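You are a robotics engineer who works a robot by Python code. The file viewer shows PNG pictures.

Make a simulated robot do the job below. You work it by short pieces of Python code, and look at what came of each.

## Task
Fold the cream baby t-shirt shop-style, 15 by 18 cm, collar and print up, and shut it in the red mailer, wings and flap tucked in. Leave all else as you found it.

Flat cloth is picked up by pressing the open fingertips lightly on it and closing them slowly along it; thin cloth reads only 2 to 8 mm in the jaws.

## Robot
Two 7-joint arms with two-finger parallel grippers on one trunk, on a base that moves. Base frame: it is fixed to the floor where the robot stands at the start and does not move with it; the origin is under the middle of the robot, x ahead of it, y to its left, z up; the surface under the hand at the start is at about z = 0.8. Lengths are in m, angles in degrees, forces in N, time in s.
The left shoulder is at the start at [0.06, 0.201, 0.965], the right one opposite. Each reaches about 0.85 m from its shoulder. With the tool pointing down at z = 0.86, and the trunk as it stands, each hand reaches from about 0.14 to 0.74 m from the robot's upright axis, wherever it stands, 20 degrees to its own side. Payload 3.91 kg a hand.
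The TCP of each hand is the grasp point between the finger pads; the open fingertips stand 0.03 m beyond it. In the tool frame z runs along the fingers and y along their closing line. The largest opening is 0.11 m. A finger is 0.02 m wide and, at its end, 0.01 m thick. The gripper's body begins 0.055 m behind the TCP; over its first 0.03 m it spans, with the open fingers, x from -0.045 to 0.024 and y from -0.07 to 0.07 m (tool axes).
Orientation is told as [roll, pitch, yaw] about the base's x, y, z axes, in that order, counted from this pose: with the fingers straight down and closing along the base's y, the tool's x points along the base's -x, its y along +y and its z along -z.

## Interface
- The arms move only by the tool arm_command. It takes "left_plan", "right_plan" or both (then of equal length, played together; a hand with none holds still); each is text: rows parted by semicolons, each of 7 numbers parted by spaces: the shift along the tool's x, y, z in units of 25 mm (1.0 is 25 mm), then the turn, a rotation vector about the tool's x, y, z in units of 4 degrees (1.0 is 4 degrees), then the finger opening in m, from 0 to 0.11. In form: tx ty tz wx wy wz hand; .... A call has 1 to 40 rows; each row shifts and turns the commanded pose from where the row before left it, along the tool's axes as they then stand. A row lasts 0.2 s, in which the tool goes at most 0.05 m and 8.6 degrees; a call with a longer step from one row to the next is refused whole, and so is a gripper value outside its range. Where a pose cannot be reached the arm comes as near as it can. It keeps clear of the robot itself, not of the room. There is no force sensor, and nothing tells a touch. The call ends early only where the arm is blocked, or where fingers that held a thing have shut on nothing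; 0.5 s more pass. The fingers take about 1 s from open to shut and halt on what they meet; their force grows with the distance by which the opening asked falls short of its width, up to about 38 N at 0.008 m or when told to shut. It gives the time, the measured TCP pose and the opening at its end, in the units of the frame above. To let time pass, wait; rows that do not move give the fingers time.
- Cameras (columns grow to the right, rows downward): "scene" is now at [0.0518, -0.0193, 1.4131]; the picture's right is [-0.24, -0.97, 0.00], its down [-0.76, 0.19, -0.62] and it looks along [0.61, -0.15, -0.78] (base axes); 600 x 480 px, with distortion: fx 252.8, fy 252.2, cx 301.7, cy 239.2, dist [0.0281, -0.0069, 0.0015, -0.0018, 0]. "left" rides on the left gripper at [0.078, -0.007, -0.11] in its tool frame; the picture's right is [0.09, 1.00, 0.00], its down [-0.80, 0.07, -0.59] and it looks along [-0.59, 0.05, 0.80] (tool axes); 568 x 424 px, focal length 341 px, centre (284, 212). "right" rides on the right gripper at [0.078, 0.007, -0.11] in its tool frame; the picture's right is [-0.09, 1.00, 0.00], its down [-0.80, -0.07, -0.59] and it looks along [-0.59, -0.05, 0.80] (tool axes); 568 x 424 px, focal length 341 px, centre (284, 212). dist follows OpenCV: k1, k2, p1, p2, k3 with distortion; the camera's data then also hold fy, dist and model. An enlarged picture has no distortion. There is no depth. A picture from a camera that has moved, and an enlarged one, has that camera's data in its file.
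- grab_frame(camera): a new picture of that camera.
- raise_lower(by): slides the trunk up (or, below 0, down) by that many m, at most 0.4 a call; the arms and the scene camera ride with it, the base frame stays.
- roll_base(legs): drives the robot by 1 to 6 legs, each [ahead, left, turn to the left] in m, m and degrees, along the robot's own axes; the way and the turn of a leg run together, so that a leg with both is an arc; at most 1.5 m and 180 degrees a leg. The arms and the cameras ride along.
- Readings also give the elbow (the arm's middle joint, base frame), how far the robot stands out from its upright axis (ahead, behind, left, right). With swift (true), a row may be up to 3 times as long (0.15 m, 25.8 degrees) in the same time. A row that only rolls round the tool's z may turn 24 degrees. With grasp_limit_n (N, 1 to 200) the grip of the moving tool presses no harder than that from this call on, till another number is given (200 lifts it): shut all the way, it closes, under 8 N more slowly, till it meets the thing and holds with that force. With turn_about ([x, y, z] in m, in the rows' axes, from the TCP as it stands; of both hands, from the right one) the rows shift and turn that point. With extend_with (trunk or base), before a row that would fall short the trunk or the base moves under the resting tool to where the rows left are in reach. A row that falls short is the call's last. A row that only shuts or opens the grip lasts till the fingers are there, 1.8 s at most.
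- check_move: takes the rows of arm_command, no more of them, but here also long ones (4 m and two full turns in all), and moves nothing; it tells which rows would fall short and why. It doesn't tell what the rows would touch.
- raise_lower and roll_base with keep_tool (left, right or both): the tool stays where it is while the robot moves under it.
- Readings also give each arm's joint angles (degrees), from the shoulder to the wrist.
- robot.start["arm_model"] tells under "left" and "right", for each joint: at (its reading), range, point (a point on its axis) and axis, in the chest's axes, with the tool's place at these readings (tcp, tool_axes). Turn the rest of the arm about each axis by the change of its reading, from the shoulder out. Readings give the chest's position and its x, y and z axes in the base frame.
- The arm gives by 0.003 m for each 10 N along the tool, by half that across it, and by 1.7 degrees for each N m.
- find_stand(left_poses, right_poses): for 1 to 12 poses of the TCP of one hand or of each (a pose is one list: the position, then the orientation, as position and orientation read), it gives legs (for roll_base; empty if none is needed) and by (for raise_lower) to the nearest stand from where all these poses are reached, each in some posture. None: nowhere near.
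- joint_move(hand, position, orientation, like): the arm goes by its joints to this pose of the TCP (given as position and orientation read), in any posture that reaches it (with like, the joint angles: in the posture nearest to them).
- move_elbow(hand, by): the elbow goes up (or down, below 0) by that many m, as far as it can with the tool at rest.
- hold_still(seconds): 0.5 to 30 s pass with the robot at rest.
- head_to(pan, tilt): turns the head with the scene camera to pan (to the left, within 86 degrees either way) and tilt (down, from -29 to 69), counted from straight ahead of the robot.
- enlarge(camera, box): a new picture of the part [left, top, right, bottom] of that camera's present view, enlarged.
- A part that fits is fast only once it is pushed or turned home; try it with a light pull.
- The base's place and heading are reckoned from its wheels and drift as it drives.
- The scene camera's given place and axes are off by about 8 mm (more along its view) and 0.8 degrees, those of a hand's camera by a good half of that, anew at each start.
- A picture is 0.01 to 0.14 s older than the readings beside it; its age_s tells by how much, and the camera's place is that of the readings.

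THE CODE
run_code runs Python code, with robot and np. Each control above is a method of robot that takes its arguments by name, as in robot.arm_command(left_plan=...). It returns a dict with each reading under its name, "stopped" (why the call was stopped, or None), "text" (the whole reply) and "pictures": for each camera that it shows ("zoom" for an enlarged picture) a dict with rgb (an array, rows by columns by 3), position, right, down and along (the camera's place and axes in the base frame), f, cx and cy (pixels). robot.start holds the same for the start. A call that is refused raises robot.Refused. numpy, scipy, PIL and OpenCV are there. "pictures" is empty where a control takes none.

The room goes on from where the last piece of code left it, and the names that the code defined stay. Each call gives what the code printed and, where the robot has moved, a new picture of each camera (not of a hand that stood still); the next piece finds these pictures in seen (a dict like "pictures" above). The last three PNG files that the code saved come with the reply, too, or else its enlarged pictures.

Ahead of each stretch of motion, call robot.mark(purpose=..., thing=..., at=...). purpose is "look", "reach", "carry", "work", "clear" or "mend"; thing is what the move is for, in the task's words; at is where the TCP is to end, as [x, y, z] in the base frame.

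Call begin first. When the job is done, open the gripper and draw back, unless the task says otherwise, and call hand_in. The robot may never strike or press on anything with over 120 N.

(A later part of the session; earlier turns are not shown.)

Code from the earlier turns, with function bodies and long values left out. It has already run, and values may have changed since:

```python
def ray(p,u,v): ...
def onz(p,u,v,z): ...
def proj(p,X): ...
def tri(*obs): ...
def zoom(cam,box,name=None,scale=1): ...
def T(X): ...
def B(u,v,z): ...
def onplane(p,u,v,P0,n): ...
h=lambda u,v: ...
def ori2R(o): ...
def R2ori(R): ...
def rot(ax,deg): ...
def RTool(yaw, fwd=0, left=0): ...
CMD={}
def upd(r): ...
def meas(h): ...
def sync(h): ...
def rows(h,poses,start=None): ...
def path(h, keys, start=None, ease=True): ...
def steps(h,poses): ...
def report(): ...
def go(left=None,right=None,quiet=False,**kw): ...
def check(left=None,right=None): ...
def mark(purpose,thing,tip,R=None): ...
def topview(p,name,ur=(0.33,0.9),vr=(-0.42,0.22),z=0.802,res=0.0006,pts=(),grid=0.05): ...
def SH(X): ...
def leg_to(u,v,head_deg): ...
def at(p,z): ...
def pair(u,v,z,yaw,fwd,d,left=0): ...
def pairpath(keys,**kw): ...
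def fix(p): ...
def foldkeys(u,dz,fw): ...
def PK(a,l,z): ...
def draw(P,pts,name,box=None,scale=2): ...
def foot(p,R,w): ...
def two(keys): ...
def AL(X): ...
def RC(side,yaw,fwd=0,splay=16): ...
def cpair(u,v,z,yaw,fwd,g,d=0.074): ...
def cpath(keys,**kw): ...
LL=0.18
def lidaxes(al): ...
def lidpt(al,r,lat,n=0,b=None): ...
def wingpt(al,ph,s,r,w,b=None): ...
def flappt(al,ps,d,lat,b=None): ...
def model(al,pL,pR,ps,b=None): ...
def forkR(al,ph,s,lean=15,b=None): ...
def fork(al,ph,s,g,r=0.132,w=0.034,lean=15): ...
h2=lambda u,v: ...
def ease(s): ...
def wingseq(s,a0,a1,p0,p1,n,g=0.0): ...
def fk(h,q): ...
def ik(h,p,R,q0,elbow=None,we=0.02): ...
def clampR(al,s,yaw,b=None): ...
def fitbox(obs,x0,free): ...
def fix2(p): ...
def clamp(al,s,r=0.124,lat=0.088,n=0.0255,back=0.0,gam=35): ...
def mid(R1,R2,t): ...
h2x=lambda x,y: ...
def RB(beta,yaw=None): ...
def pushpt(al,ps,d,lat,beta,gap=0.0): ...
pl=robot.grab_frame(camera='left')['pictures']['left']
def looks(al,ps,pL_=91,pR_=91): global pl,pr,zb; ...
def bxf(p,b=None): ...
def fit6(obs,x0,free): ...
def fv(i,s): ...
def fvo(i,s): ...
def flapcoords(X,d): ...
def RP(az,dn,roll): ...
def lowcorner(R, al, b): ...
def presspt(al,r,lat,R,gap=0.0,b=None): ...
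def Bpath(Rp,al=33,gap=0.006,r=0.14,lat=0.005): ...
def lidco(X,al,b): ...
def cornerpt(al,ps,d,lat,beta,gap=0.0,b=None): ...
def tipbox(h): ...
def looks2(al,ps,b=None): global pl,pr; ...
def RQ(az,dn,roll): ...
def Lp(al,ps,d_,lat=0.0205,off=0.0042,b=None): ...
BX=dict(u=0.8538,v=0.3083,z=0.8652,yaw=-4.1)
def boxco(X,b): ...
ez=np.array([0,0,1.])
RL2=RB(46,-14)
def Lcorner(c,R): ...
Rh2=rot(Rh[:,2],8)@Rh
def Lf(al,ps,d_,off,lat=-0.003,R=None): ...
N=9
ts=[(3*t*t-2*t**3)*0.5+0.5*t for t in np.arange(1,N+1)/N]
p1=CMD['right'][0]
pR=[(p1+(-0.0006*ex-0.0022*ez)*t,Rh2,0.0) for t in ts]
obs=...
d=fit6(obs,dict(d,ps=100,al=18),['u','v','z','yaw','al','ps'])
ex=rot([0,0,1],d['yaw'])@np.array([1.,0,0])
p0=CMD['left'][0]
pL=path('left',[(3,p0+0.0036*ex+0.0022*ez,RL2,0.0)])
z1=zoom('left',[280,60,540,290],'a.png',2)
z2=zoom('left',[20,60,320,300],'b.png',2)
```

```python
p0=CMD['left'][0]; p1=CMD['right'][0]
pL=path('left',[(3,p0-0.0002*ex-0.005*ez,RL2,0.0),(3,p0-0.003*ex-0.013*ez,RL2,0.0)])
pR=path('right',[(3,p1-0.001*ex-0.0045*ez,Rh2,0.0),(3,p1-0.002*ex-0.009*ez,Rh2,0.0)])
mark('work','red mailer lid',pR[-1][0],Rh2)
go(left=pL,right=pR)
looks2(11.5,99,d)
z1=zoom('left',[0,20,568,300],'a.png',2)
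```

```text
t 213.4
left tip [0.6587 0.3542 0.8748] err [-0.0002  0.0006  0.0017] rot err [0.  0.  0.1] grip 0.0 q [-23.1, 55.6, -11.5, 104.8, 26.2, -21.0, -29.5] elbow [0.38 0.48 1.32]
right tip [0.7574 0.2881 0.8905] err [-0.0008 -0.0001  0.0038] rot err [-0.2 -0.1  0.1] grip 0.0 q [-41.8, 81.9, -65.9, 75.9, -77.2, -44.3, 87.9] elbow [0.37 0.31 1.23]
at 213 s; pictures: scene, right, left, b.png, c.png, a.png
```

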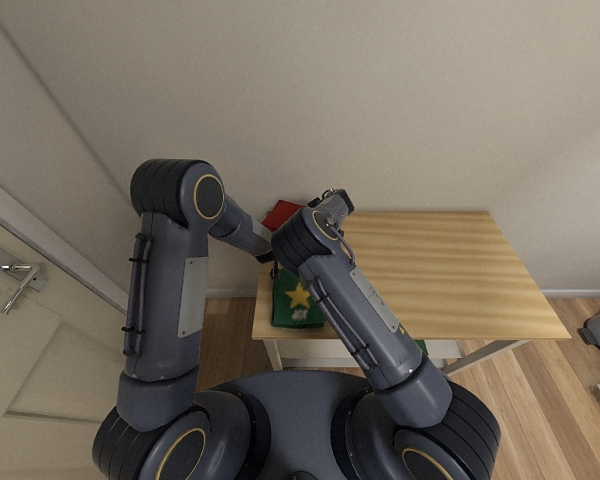

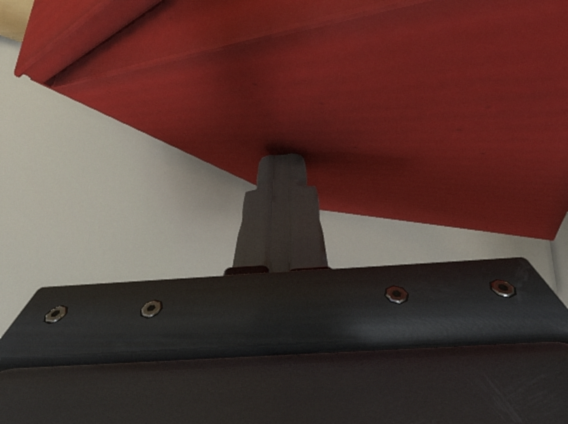

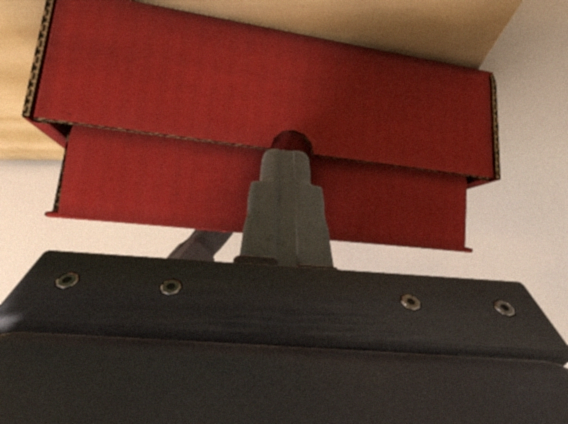

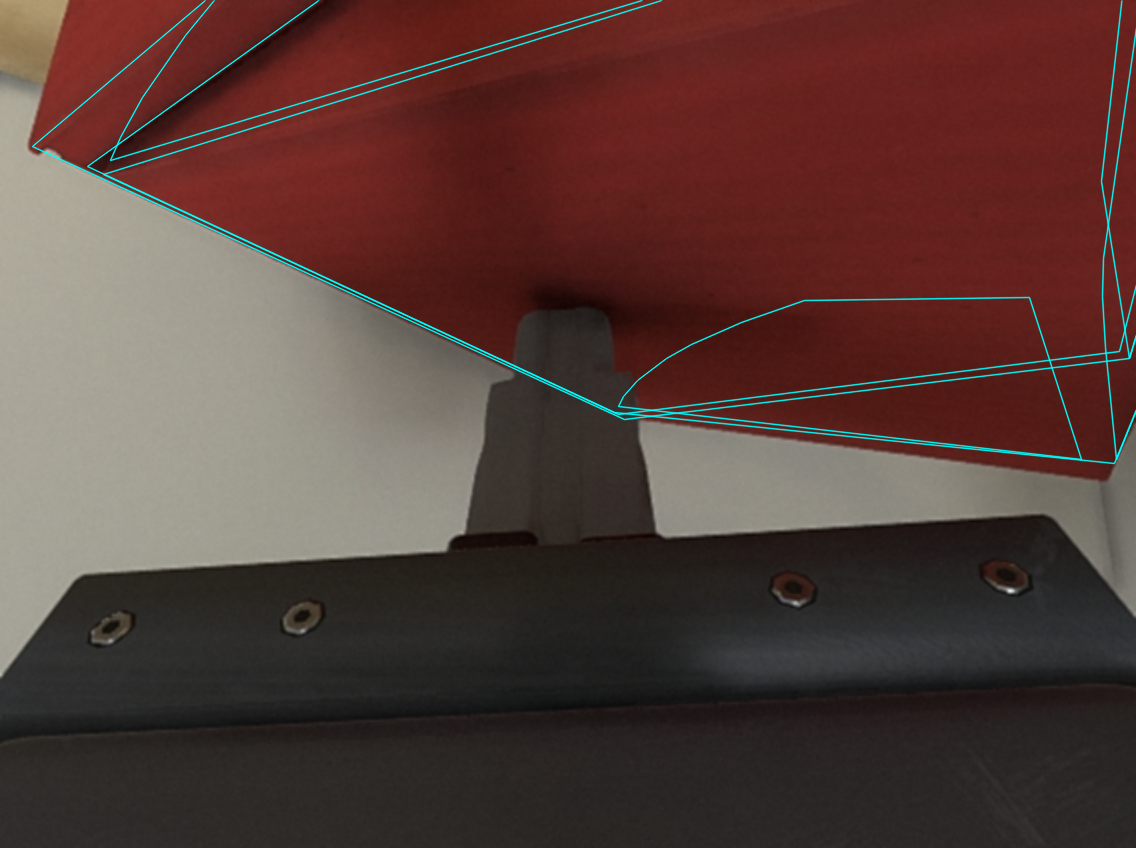

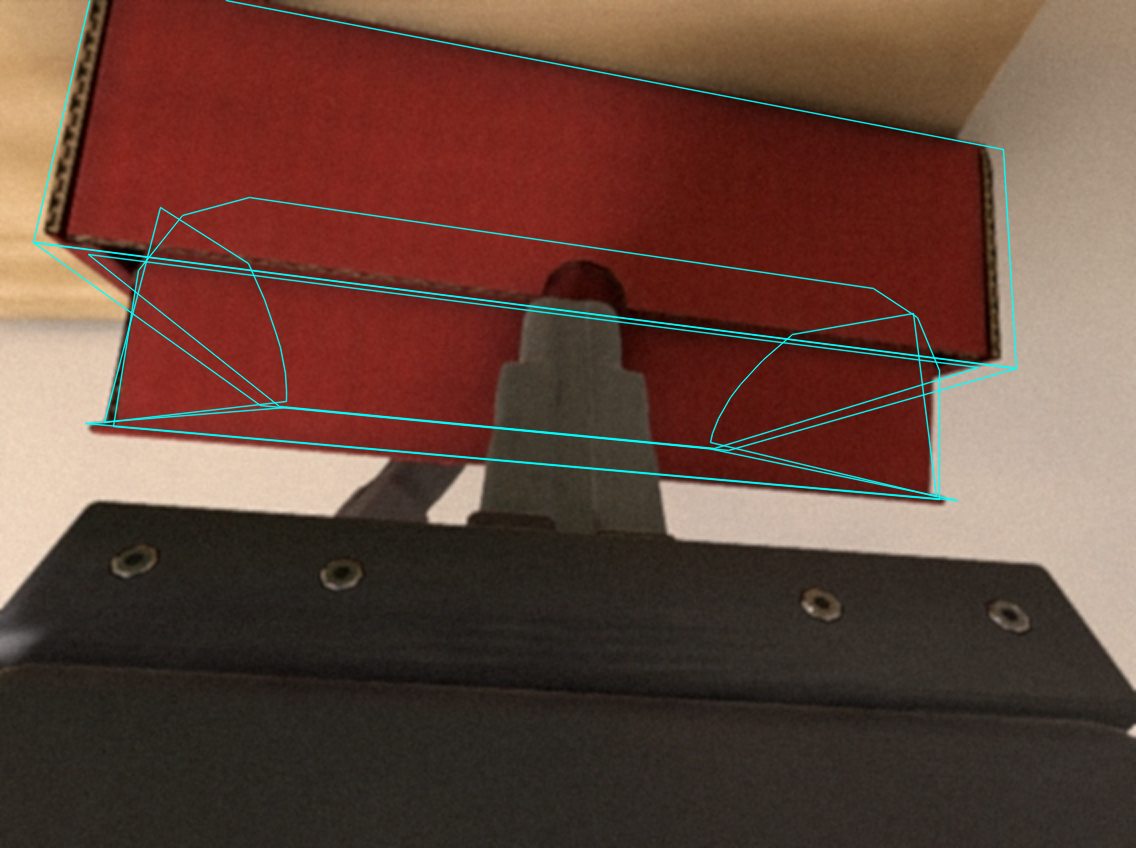

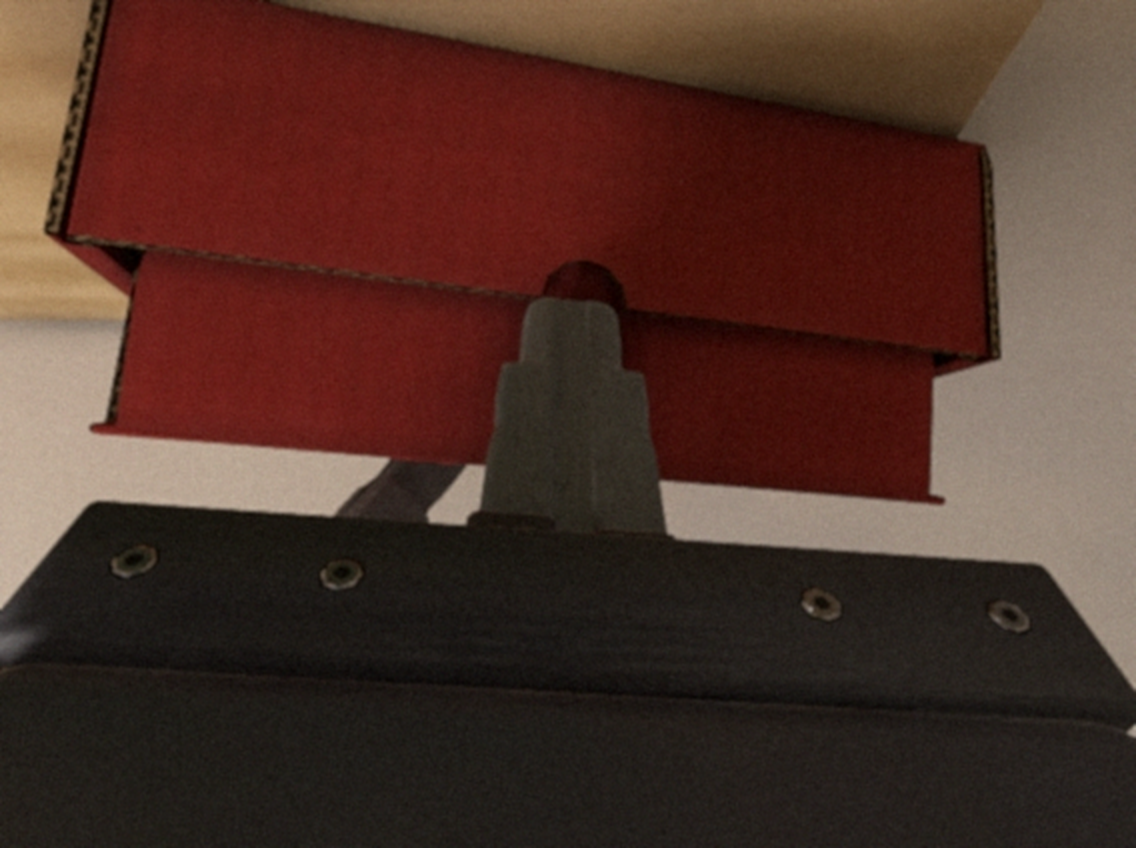

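```python
d=dict(d,u=0.8358,v=0.2912,yaw=-21.3)
ex=rot([0,0,1],d['yaw'])@np.array([1.,0,0]); ey=rot([0,0,1],d['yaw'])@np.array([0,1.,0])
p0=CMD['left'][0]; p1=CMD['right'][0]
print(boxco(p0,d))
pL=path('left',[(3,p0-0.020*ex+0.006*ey+0.008*ez,RL2,0.0),(6,bxf((-0.215,0.10,0.016),d),RL2,0.0)])
pR=path('right',[(1,p1,Rh2,0.0),(8,p1-0.0018*ex-0.0185*ez,Rh2,0.0)])
check(left=pL,right=pR)
mark('work','red mailer lid',pR[-1][0],Rh2)
go(left=pL,right=pR)
looks2(0,90,d)
z1=zoom('left',[0,20,400,300],'a.png',2)
```

```text
[-0.1875 -0.0061  0.0073]
L (9, np.float64(0.0233), np.float64(0.0))
R (9, np.float64(0.0034), np.float64(0.0))
every row is in reach
t 216.2
left tip [0.6715 0.4622 0.8847] err [-0.0003 -0.0002  0.002 ] rot err [-0.  -0.1  0.1] grip 0.0 q [-3.6, 47.6, -5.3, 106.6, 8.2, -17.0, -28.8] elbow [0.37 0.58 1.32]
right tip [0.7551 0.2892 0.8724] err [-0.0015  0.0004  0.0042] rot err [ 0.  -0.   0.2] grip 0.0 q [-40.9, 83.2, -64.3, 76.0, -74.8, -43.3, 85.2] elbow [0.38 0.31 1.22]
at 216 s; pictures: scene, right, left, b.png, c.png, a.png
```

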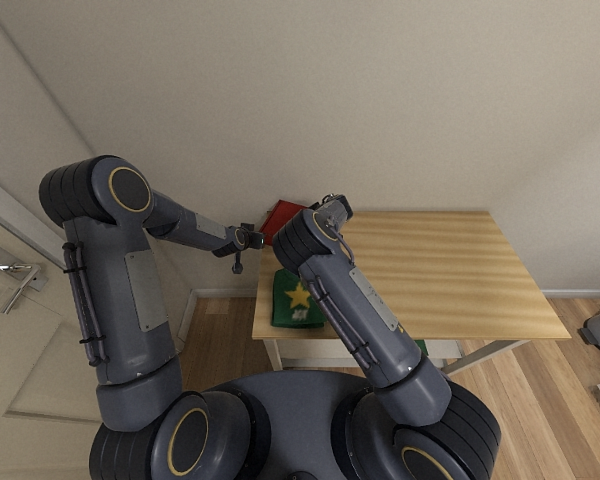

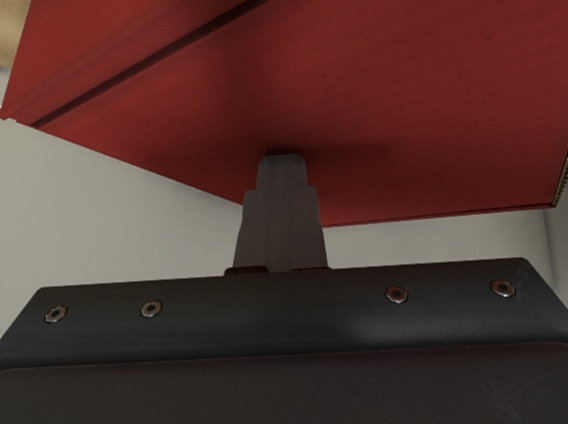

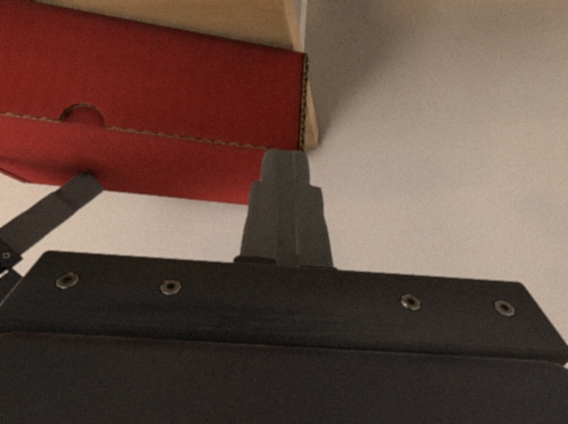

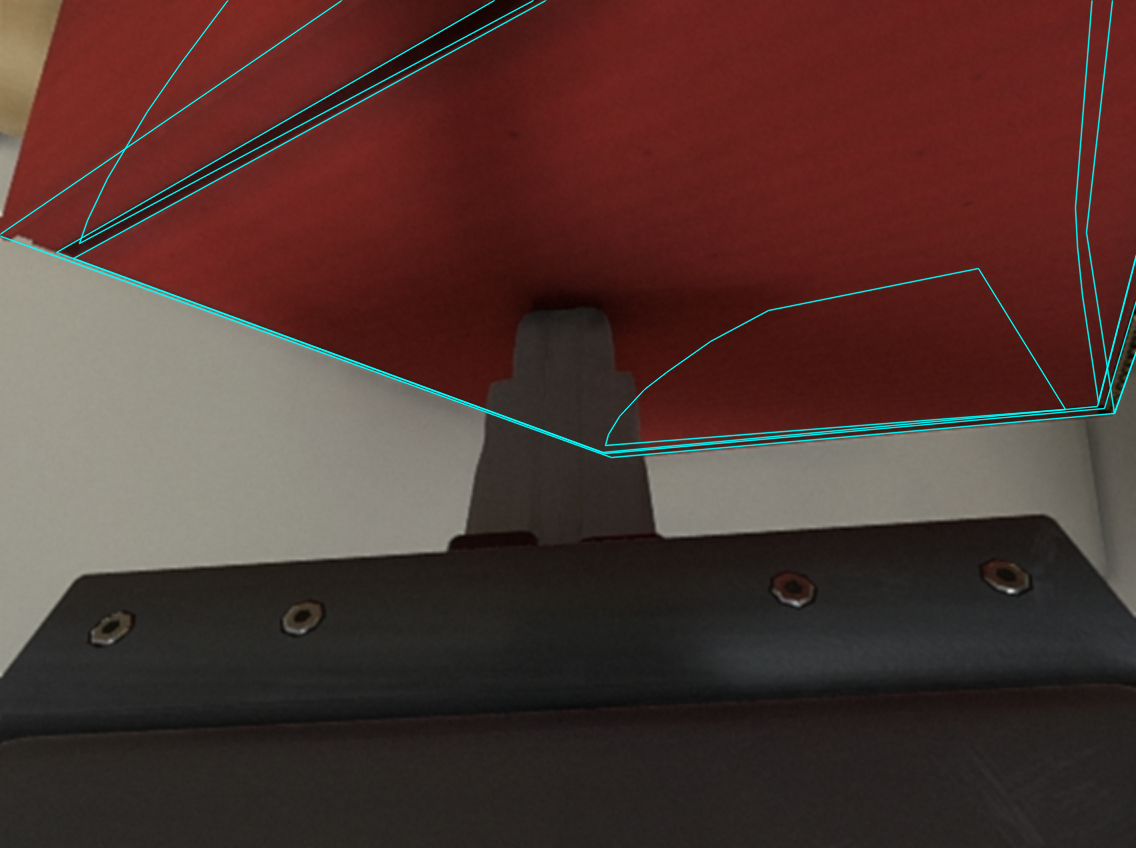

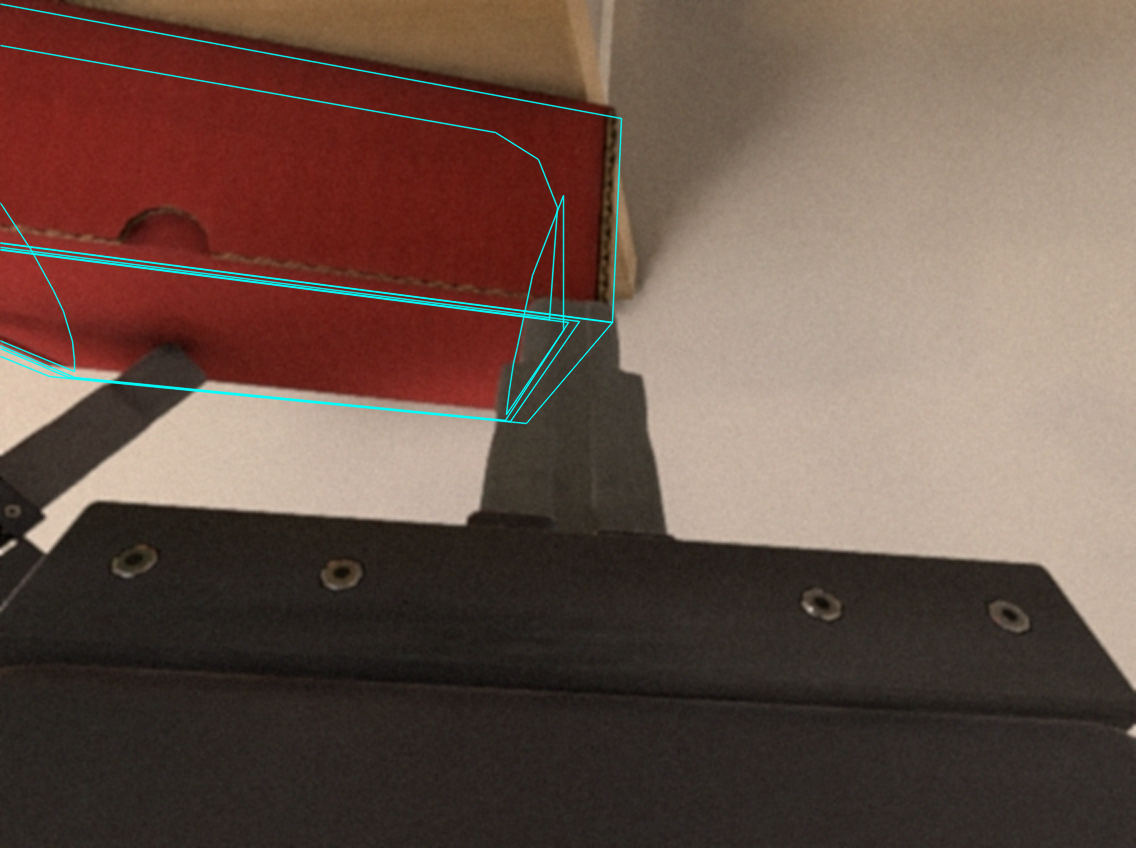

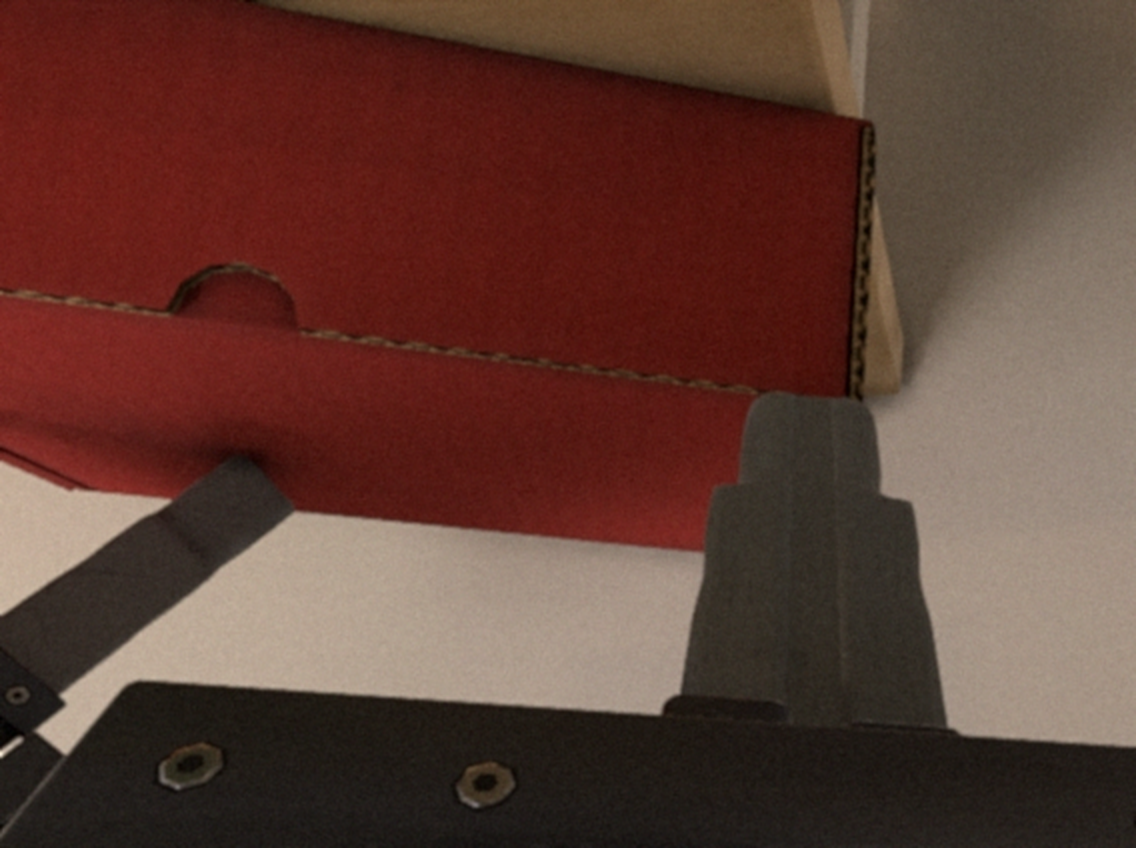

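```python
p0,_,_=CMD['left']; p1,_,_=CMD['right']
offR=max((x*Rh2[:,0]+y*Rh2[:,1])@ey for x in(-0.0085,0.0085) for y in(-0.008,0.008))-0.001; print(offR)
cL=np.array([-0.150,0.117+0.0165,-0.020]); cR=np.array([-0.060,-0.117-offR,-0.020])
bz=np.array([0.0007,0,-0.0017])
def W(c,b): return bxf(c,b)+bz
aL=path('left',[(4,W((-0.190,0.146,0.008),d),RL2,0.0),(3,W(cL+[-0.004,0.010,0.003],d),RL2,0.0),(3,W(cL+[0,0.003,0],d),RL2,0.0)])
aR=path('right',[(2,p1+0.012*ez-0.008*ey,Rh2,0.0),(3,W((-0.064,-0.125,0.020),d),Rh2,0.0),(2,W(cR+[0,-0.014,0.016],d),Rh2,0.0),(3,W(cR+[0,-0.003,0],d),Rh2,0.0)])
for (p,R,g),(q,Q,_) in zip(aR,aL):
    pts=[p-s*R[:,2]+x*R[:,0]+y*R[:,1] for s in(0.085,0.115) for x in(-0.045,0.024) for y in(-0.07,0.07)]
    print(boxco(p,d).round(3),round(min(X[2] for X in pts),3),boxco(q,d).round(3))
c0=bxf((-0.092,0,0),d); c1=np.array([0.733,0.320,c0[2]])
def bt(t):
    y=d['yaw']+(-0.8-d['yaw'])*t; c=c0+(c1-c0)*t; h=c+rot([0,0,1],y)@np.array([0.092,0,0]); return dict(d,u=h[0],v=h[1],yaw=y)
N=8; ts=[3*t*t-2*t**3 for t in np.arange(1,N+1)/N]
sq=0.0015
tL=[(W(cL+[0,-sq,0],d),RL2,0.0)]+[(W(cL+[0,-sq,0],bt(t)),rot([0,0,1],bt(t)['yaw']-d['yaw'])@RL2,0.0) for t in ts]
tR=[(W(cR+[0,sq,0],d),Rh2,0.0)]+[(W(cR+[0,sq,0],bt(t)),rot([0,0,1],bt(t)['yaw']-d['yaw'])@Rh2,0.0) for t in ts]
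print(tL[0][0],tL[-1][0],tR[0][0],tR[-1][0],[round(bxf((0.003,0.117,0),bt(t))[0],4) for t in[0]+ts])
check(left=aL+tL,right=aR+tR)
```

```text
0.008918633727126011
[-0.073 -0.033  0.008] 0.917 [-0.213  0.107  0.015]
[-0.073 -0.039  0.015] 0.924 [-0.207  0.121  0.013]
[-0.071 -0.062  0.016] 0.925 [-0.199  0.137  0.01 ]
[-0.067 -0.099  0.018] 0.926 [-0.189  0.146  0.006]
[-0.063 -0.125  0.018] 0.926 [-0.176  0.148 -0.001]
[-0.061 -0.135  0.008] 0.916 [-0.161  0.147 -0.012]
[-0.059 -0.14  -0.006] 0.902 [-0.153  0.144 -0.019]
[-0.059 -0.137 -0.013] 0.895 [-0.151  0.141 -0.02 ]
[-0.059 -0.132 -0.019] 0.889 [-0.15   0.138 -0.021]
[-0.059 -0.129 -0.022] 0.886 [-0.149  0.137 -0.022]
[0.7447 0.4688 0.8452] [0.6775 0.4529 0.8452] [0.7355 0.1972 0.8432] [0.764  0.1953 0.8432] [np.float64(0.8811), np.float64(0.8792), np.float64(0.8741), np.float64(0.8664), np.float64(0.8572), np.float64(0.8475), np.float64(0.8386), np.float64(0.8321), np.float64(0.8296)]
L (19, np.float64(0.0183), np.float64(3.76))
R (19, np.float64(0.0376), np.float64(3.76))
every row is in reach
at 216 s; pictures: scene
```

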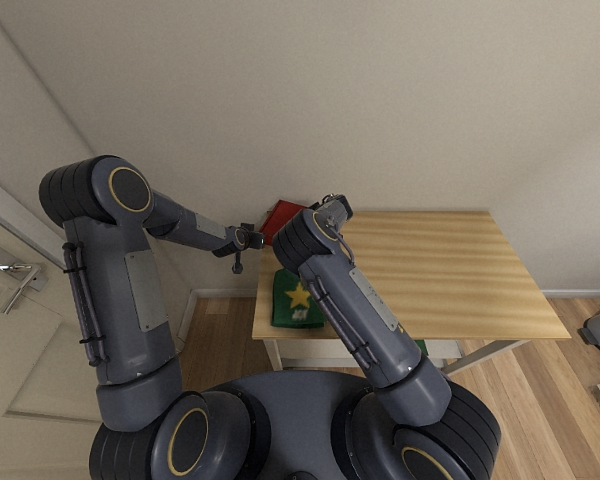

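```python
mark('reach','red mailer',aR[-1][0],Rh2)
go(left=aL,right=aR)
looks2(0,90,d)
zb=fix2(fix(zoom('scene',[240,185,365,285]))); draw(zb,model(0,90,90,90,d)[:4],'a.png')
```

```text
t 218.7
left tip [0.7461 0.4731 0.8467] err [-0.0002  0.0001  0.0015] rot err [0.  0.  0.1] grip 0.0 q [0.6, 58.6, -4.1, 88.0, 5.2, -9.5, -28.3] elbow [0.41 0.58 1.27]
right tip [0.7328 0.1919 0.8447] err [-0.001  -0.0011  0.0015] rot err [-0.2  0.1  0.1] grip 0.0 q [-32.6, 81.3, -64.8, 83.5, -68.0, -50.2, 68.0] elbow [0.41 0.26 1.22]
at 219 s; pictures: scene, right, left, b.png, c.png, a.png
```

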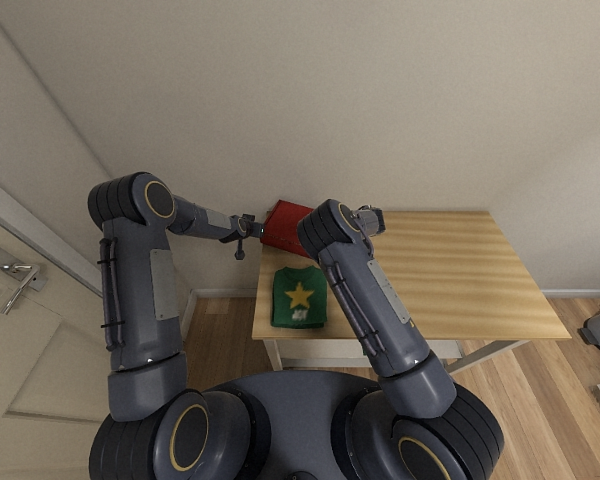

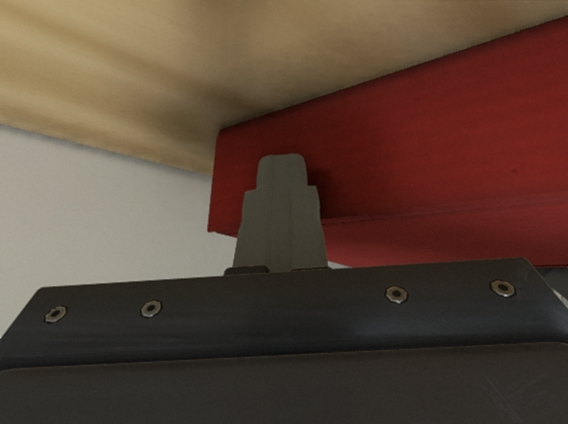

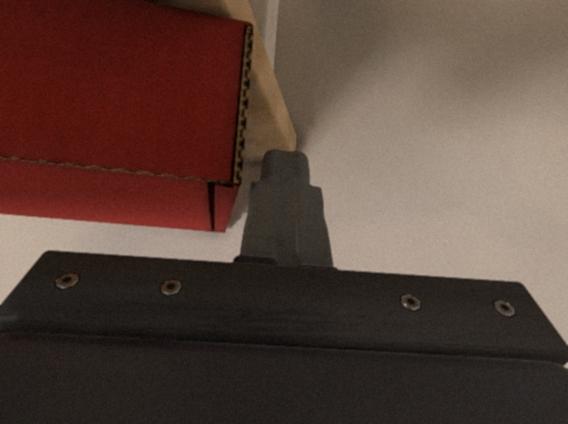

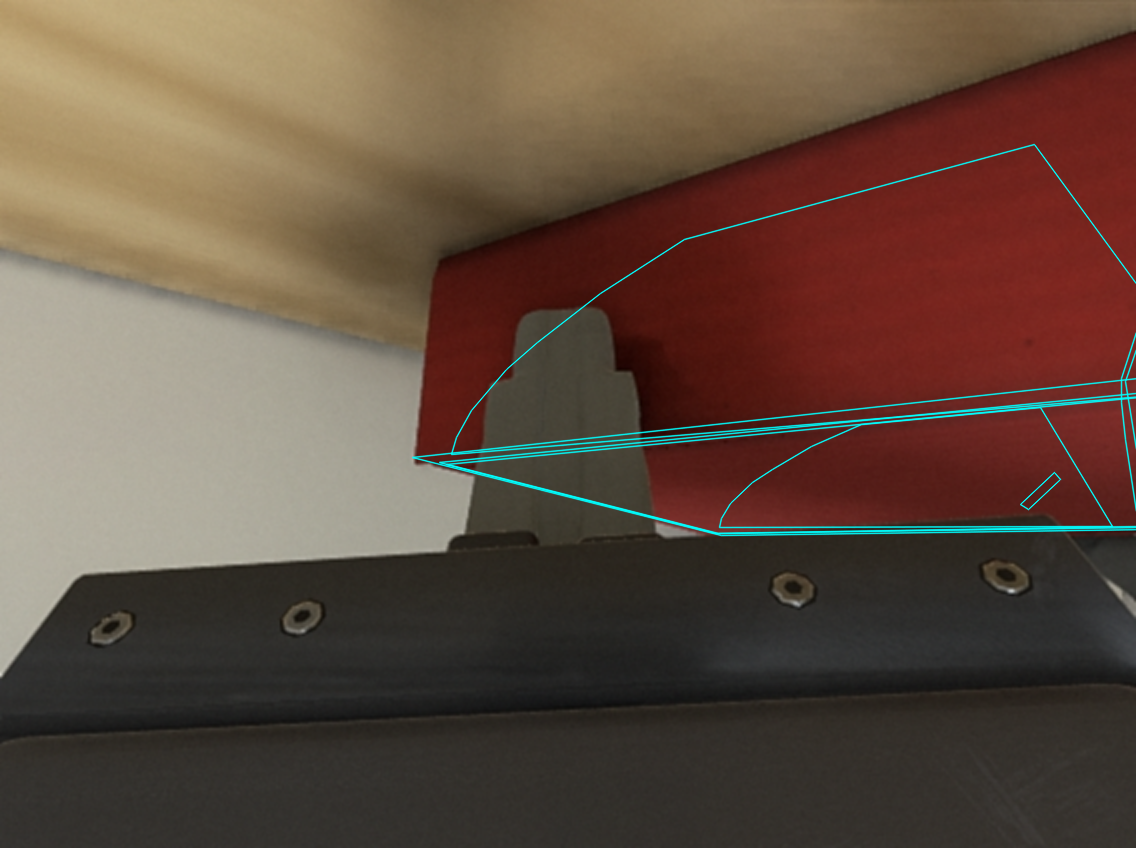

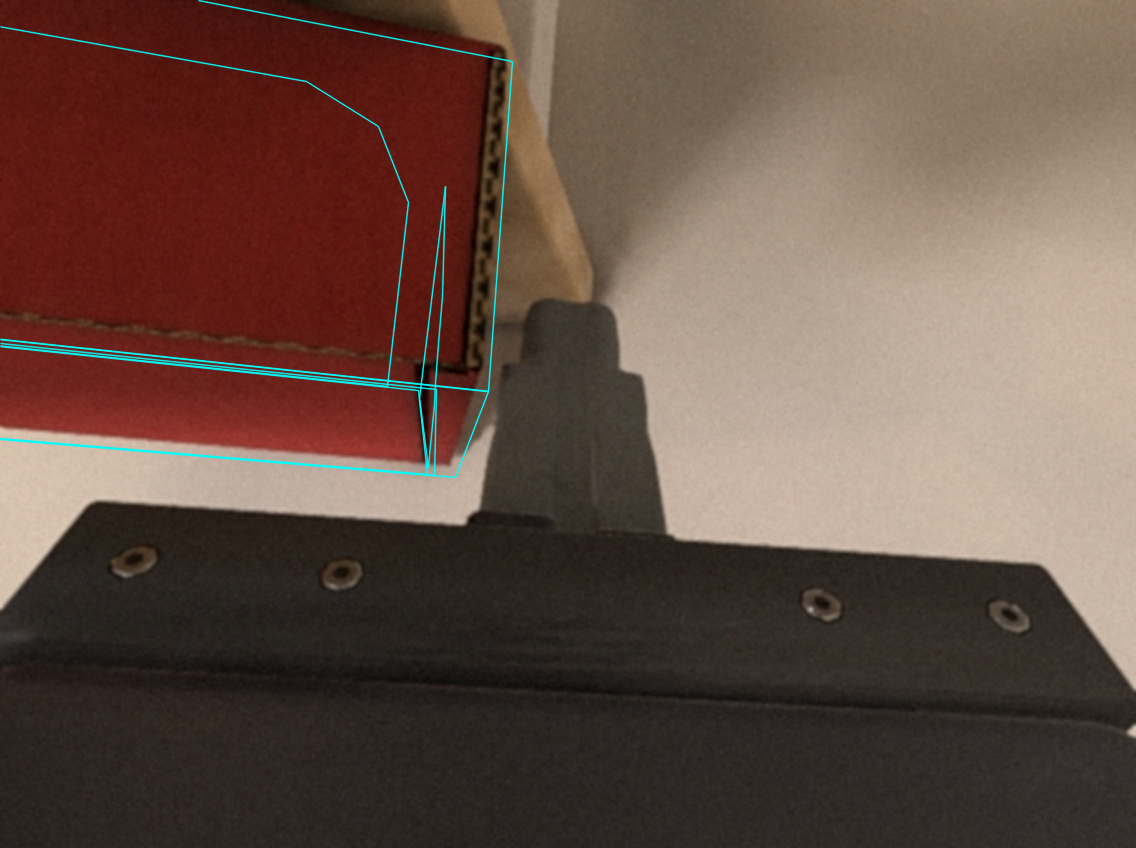

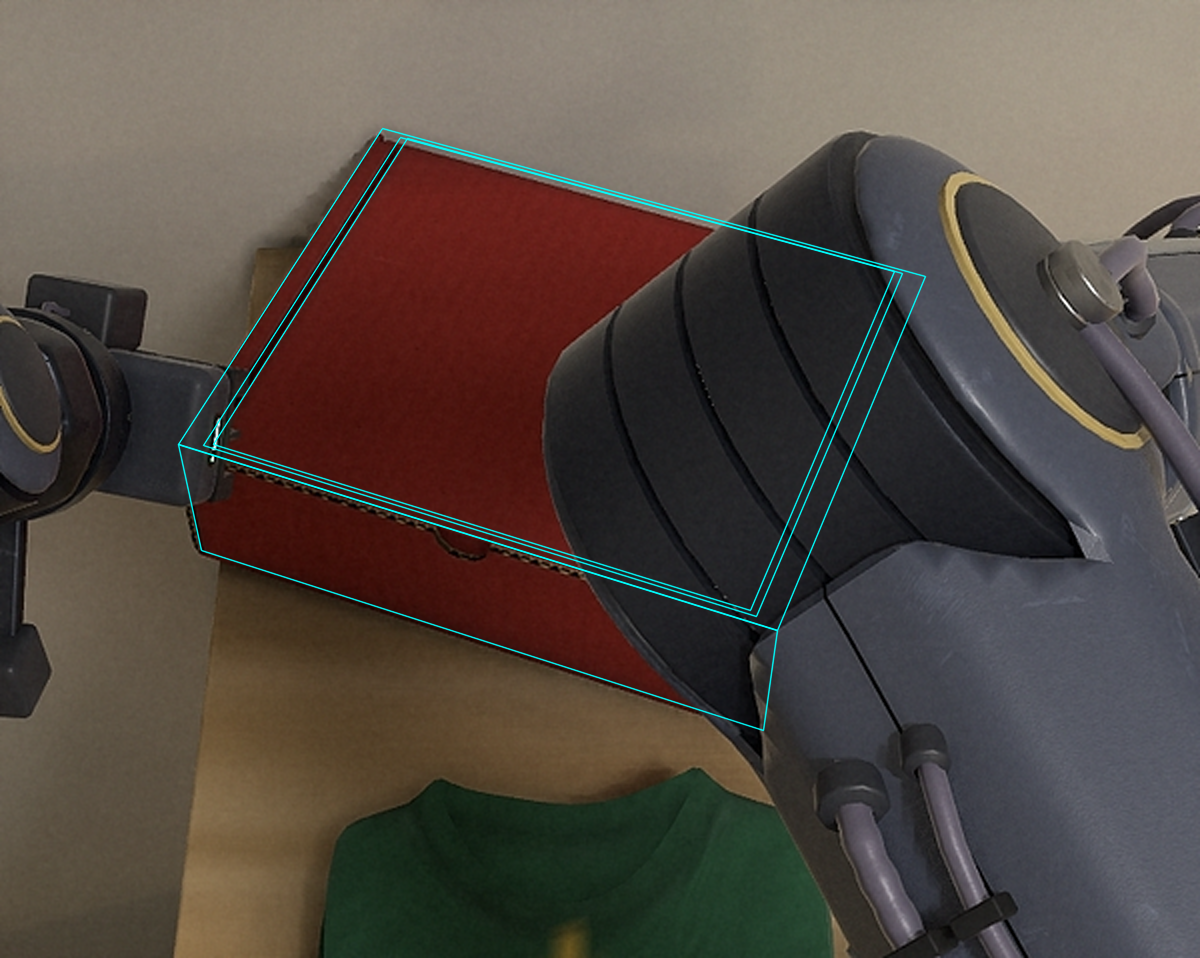

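```python
sq=0.0025
tL=[(W(cL+[0,-sq*f,0],d),RL2,0.0) for f in(0.3,1)]+[(W(cL+[0,-sq,0],bt(t)),rot([0,0,1],bt(t)['yaw']-d['yaw'])@RL2,0.0) for t in ts]
tR=[(W(cR+[0,sq*f,0],d),Rh2,0.0) for f in(0.3,1)]+[(W(cR+[0,sq,0],bt(t)),rot([0,0,1],bt(t)['yaw']-d['yaw'])@Rh2,0.0) for t in ts]
mark('carry','red mailer',tR[-1][0],tR[-1][1])
go(left=tL,right=tR)
b1=bt(1.0)
looks2(0,90,b1)
zb=fix2(fix(zoom('scene',[240,185,365,285]))); draw(zb,model(0,90,90,90,b1)[:4],'a.png')
```

```text
t 221.1
left tip [0.6769 0.4528 0.8466] err [-0.0006  0.0008  0.0014] rot err [ 0.2  0.1 -0.2] grip 0.0 q [-22.2, 59.6, -20.0, 103.0, 36.4, -24.4, -22.8] elbow [0.39 0.47 1.3 ]
right tip [0.764  0.1934 0.8449] err [ 0.     -0.0029  0.0017] rot err [-0.3  0.2  0. ] grip 0.0 q [-21.3, 83.9, -66.5, 63.4, -79.6, -63.8, 66.1] elbow [0.44 0.22 1.18]
at 221 s; pictures: scene, right, left, b.png, c.png, a.png
```

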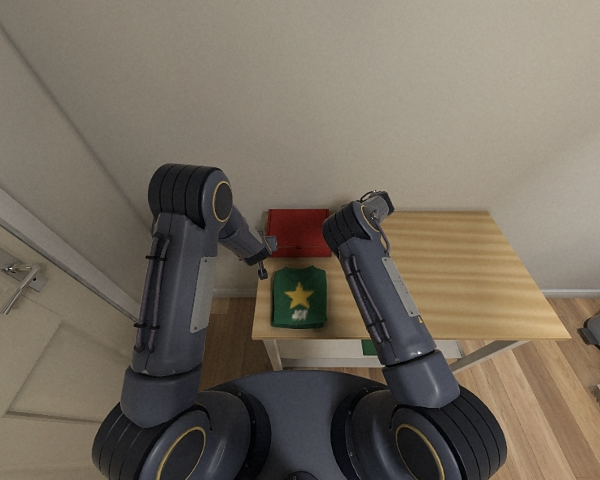

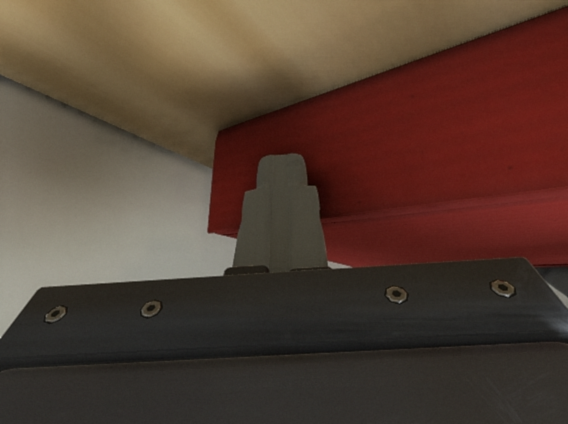

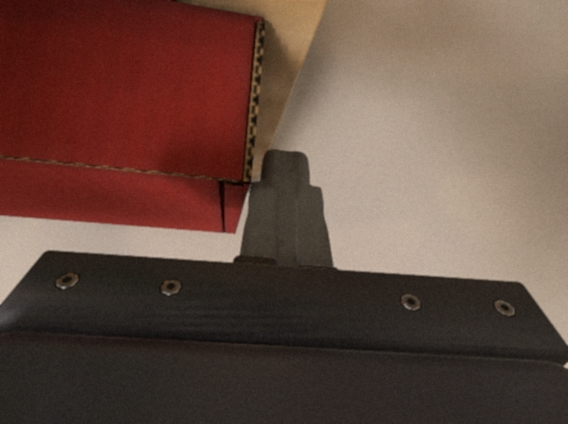

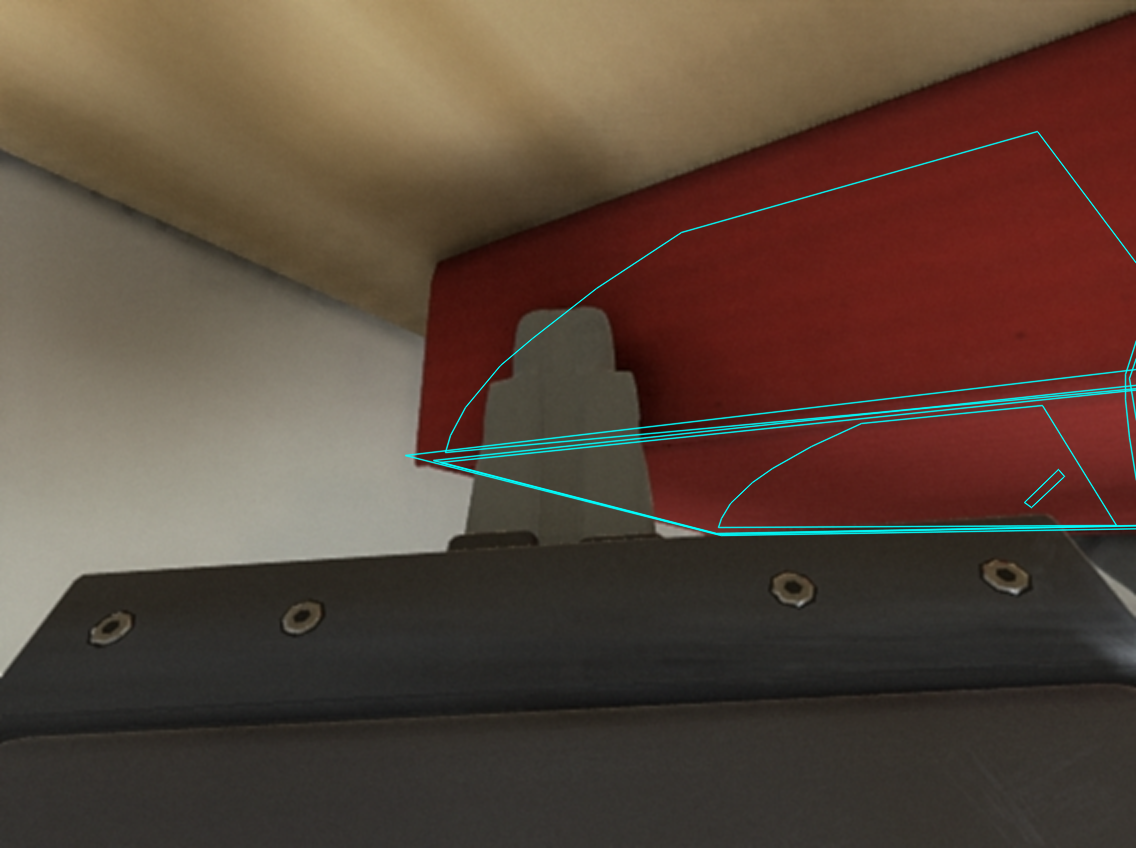

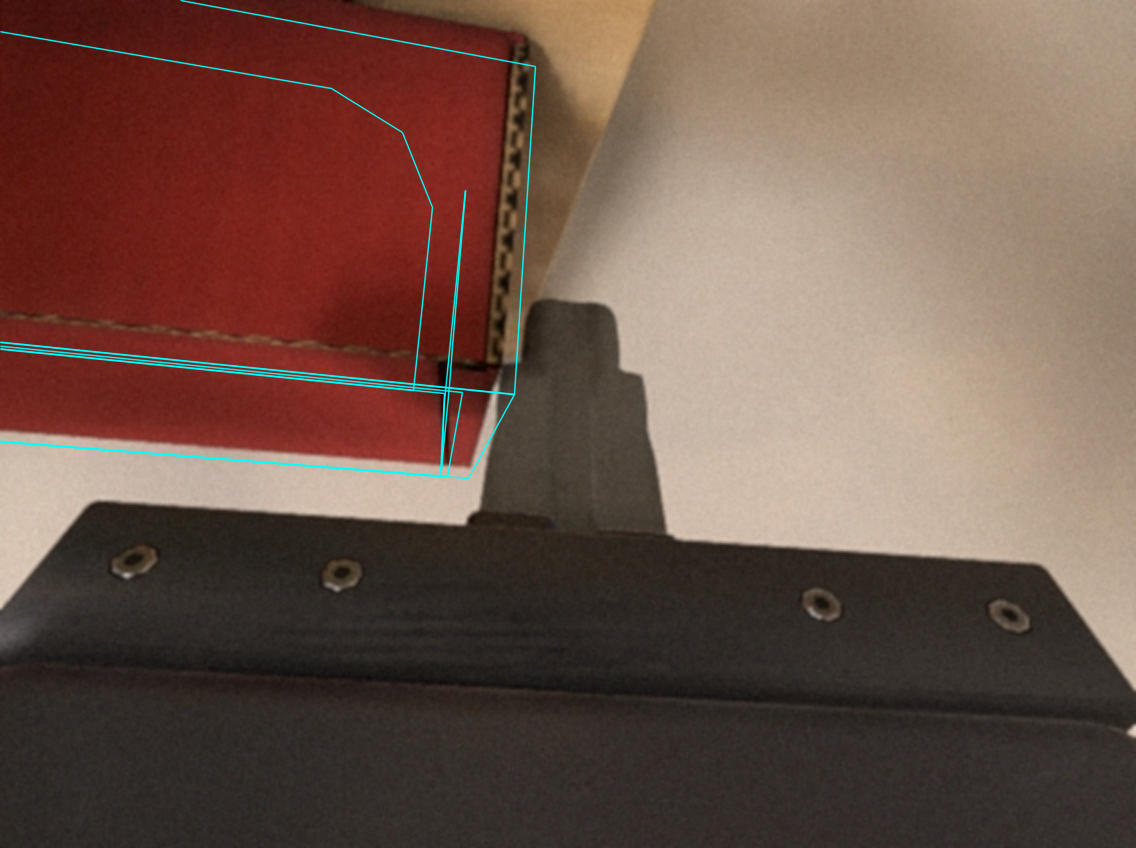

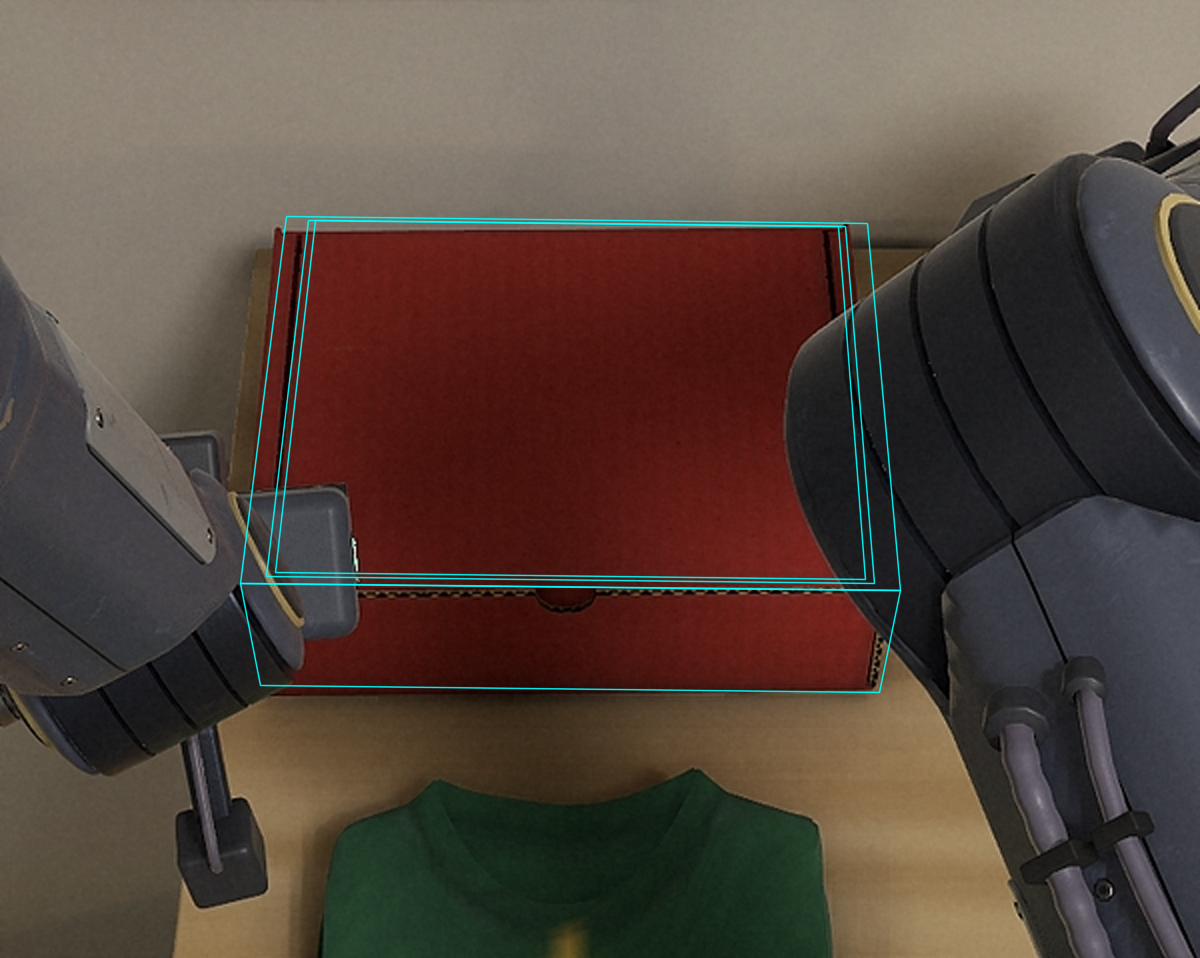

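```python
p0,R0,_=CMD['left']; p1,R1,_=CMD['right']
pL=path('left',[(2,p0+[-0.003,0.016,0.003],R0,0.0),(3,p0+[-0.03,0.05,0.06],R0,0.0),(5,np.array([0.58,0.55,0.99]),R0,0.0)])
pR=path('right',[(2,p1+[-0.004,-0.018,0.003],R1,0.0),(3,p1+[-0.04,-0.065,0.06],R1,0.0),(5,np.array([0.63,0.05,0.99]),mid(R1,Rh2,0.8),0.0)])
pL=[(p,R,0.0 if i<4 else 0.08) for i,(p,R,g) in enumerate(pL)]; pR=[(p,R,0.0 if i<4 else 0.08) for i,(p,R,g) in enumerate(pR)]
check(left=pL,right=pR)
mark('clear','red mailer',pR[-1][0],pR[-1][1])
go(left=pL,right=pR)
zb=fix2(fix(zoom('scene',[240,185,380,335],'a.png',2)))
```

```text
L (10, np.float64(0.0313), np.float64(0.0))
R (10, np.float64(0.04), np.float64(4.85))
every row is in reach
t 224.2
left tip [0.5792 0.5508 0.9913] err [-0.0008  0.0008  0.0013] rot err [ 0.1  0.1 -0. ] grip 0.0799 q [-32.2, 24.1, -36.8, 126.1, 34.7, -13.1, -34.9] elbow [0.24 0.55 1.42]
right tip [0.6293 0.0493 0.9917] err [-0.0007 -0.0007  0.0017] rot err [ 0.  -0.1  0.3] grip 0.0799 q [-32.1, 59.4, -83.8, 100.3, -87.3, -72.9, 57.5] elbow [0.37 0.2  1.32]
at 224 s; pictures: scene, right, left, a.png
```

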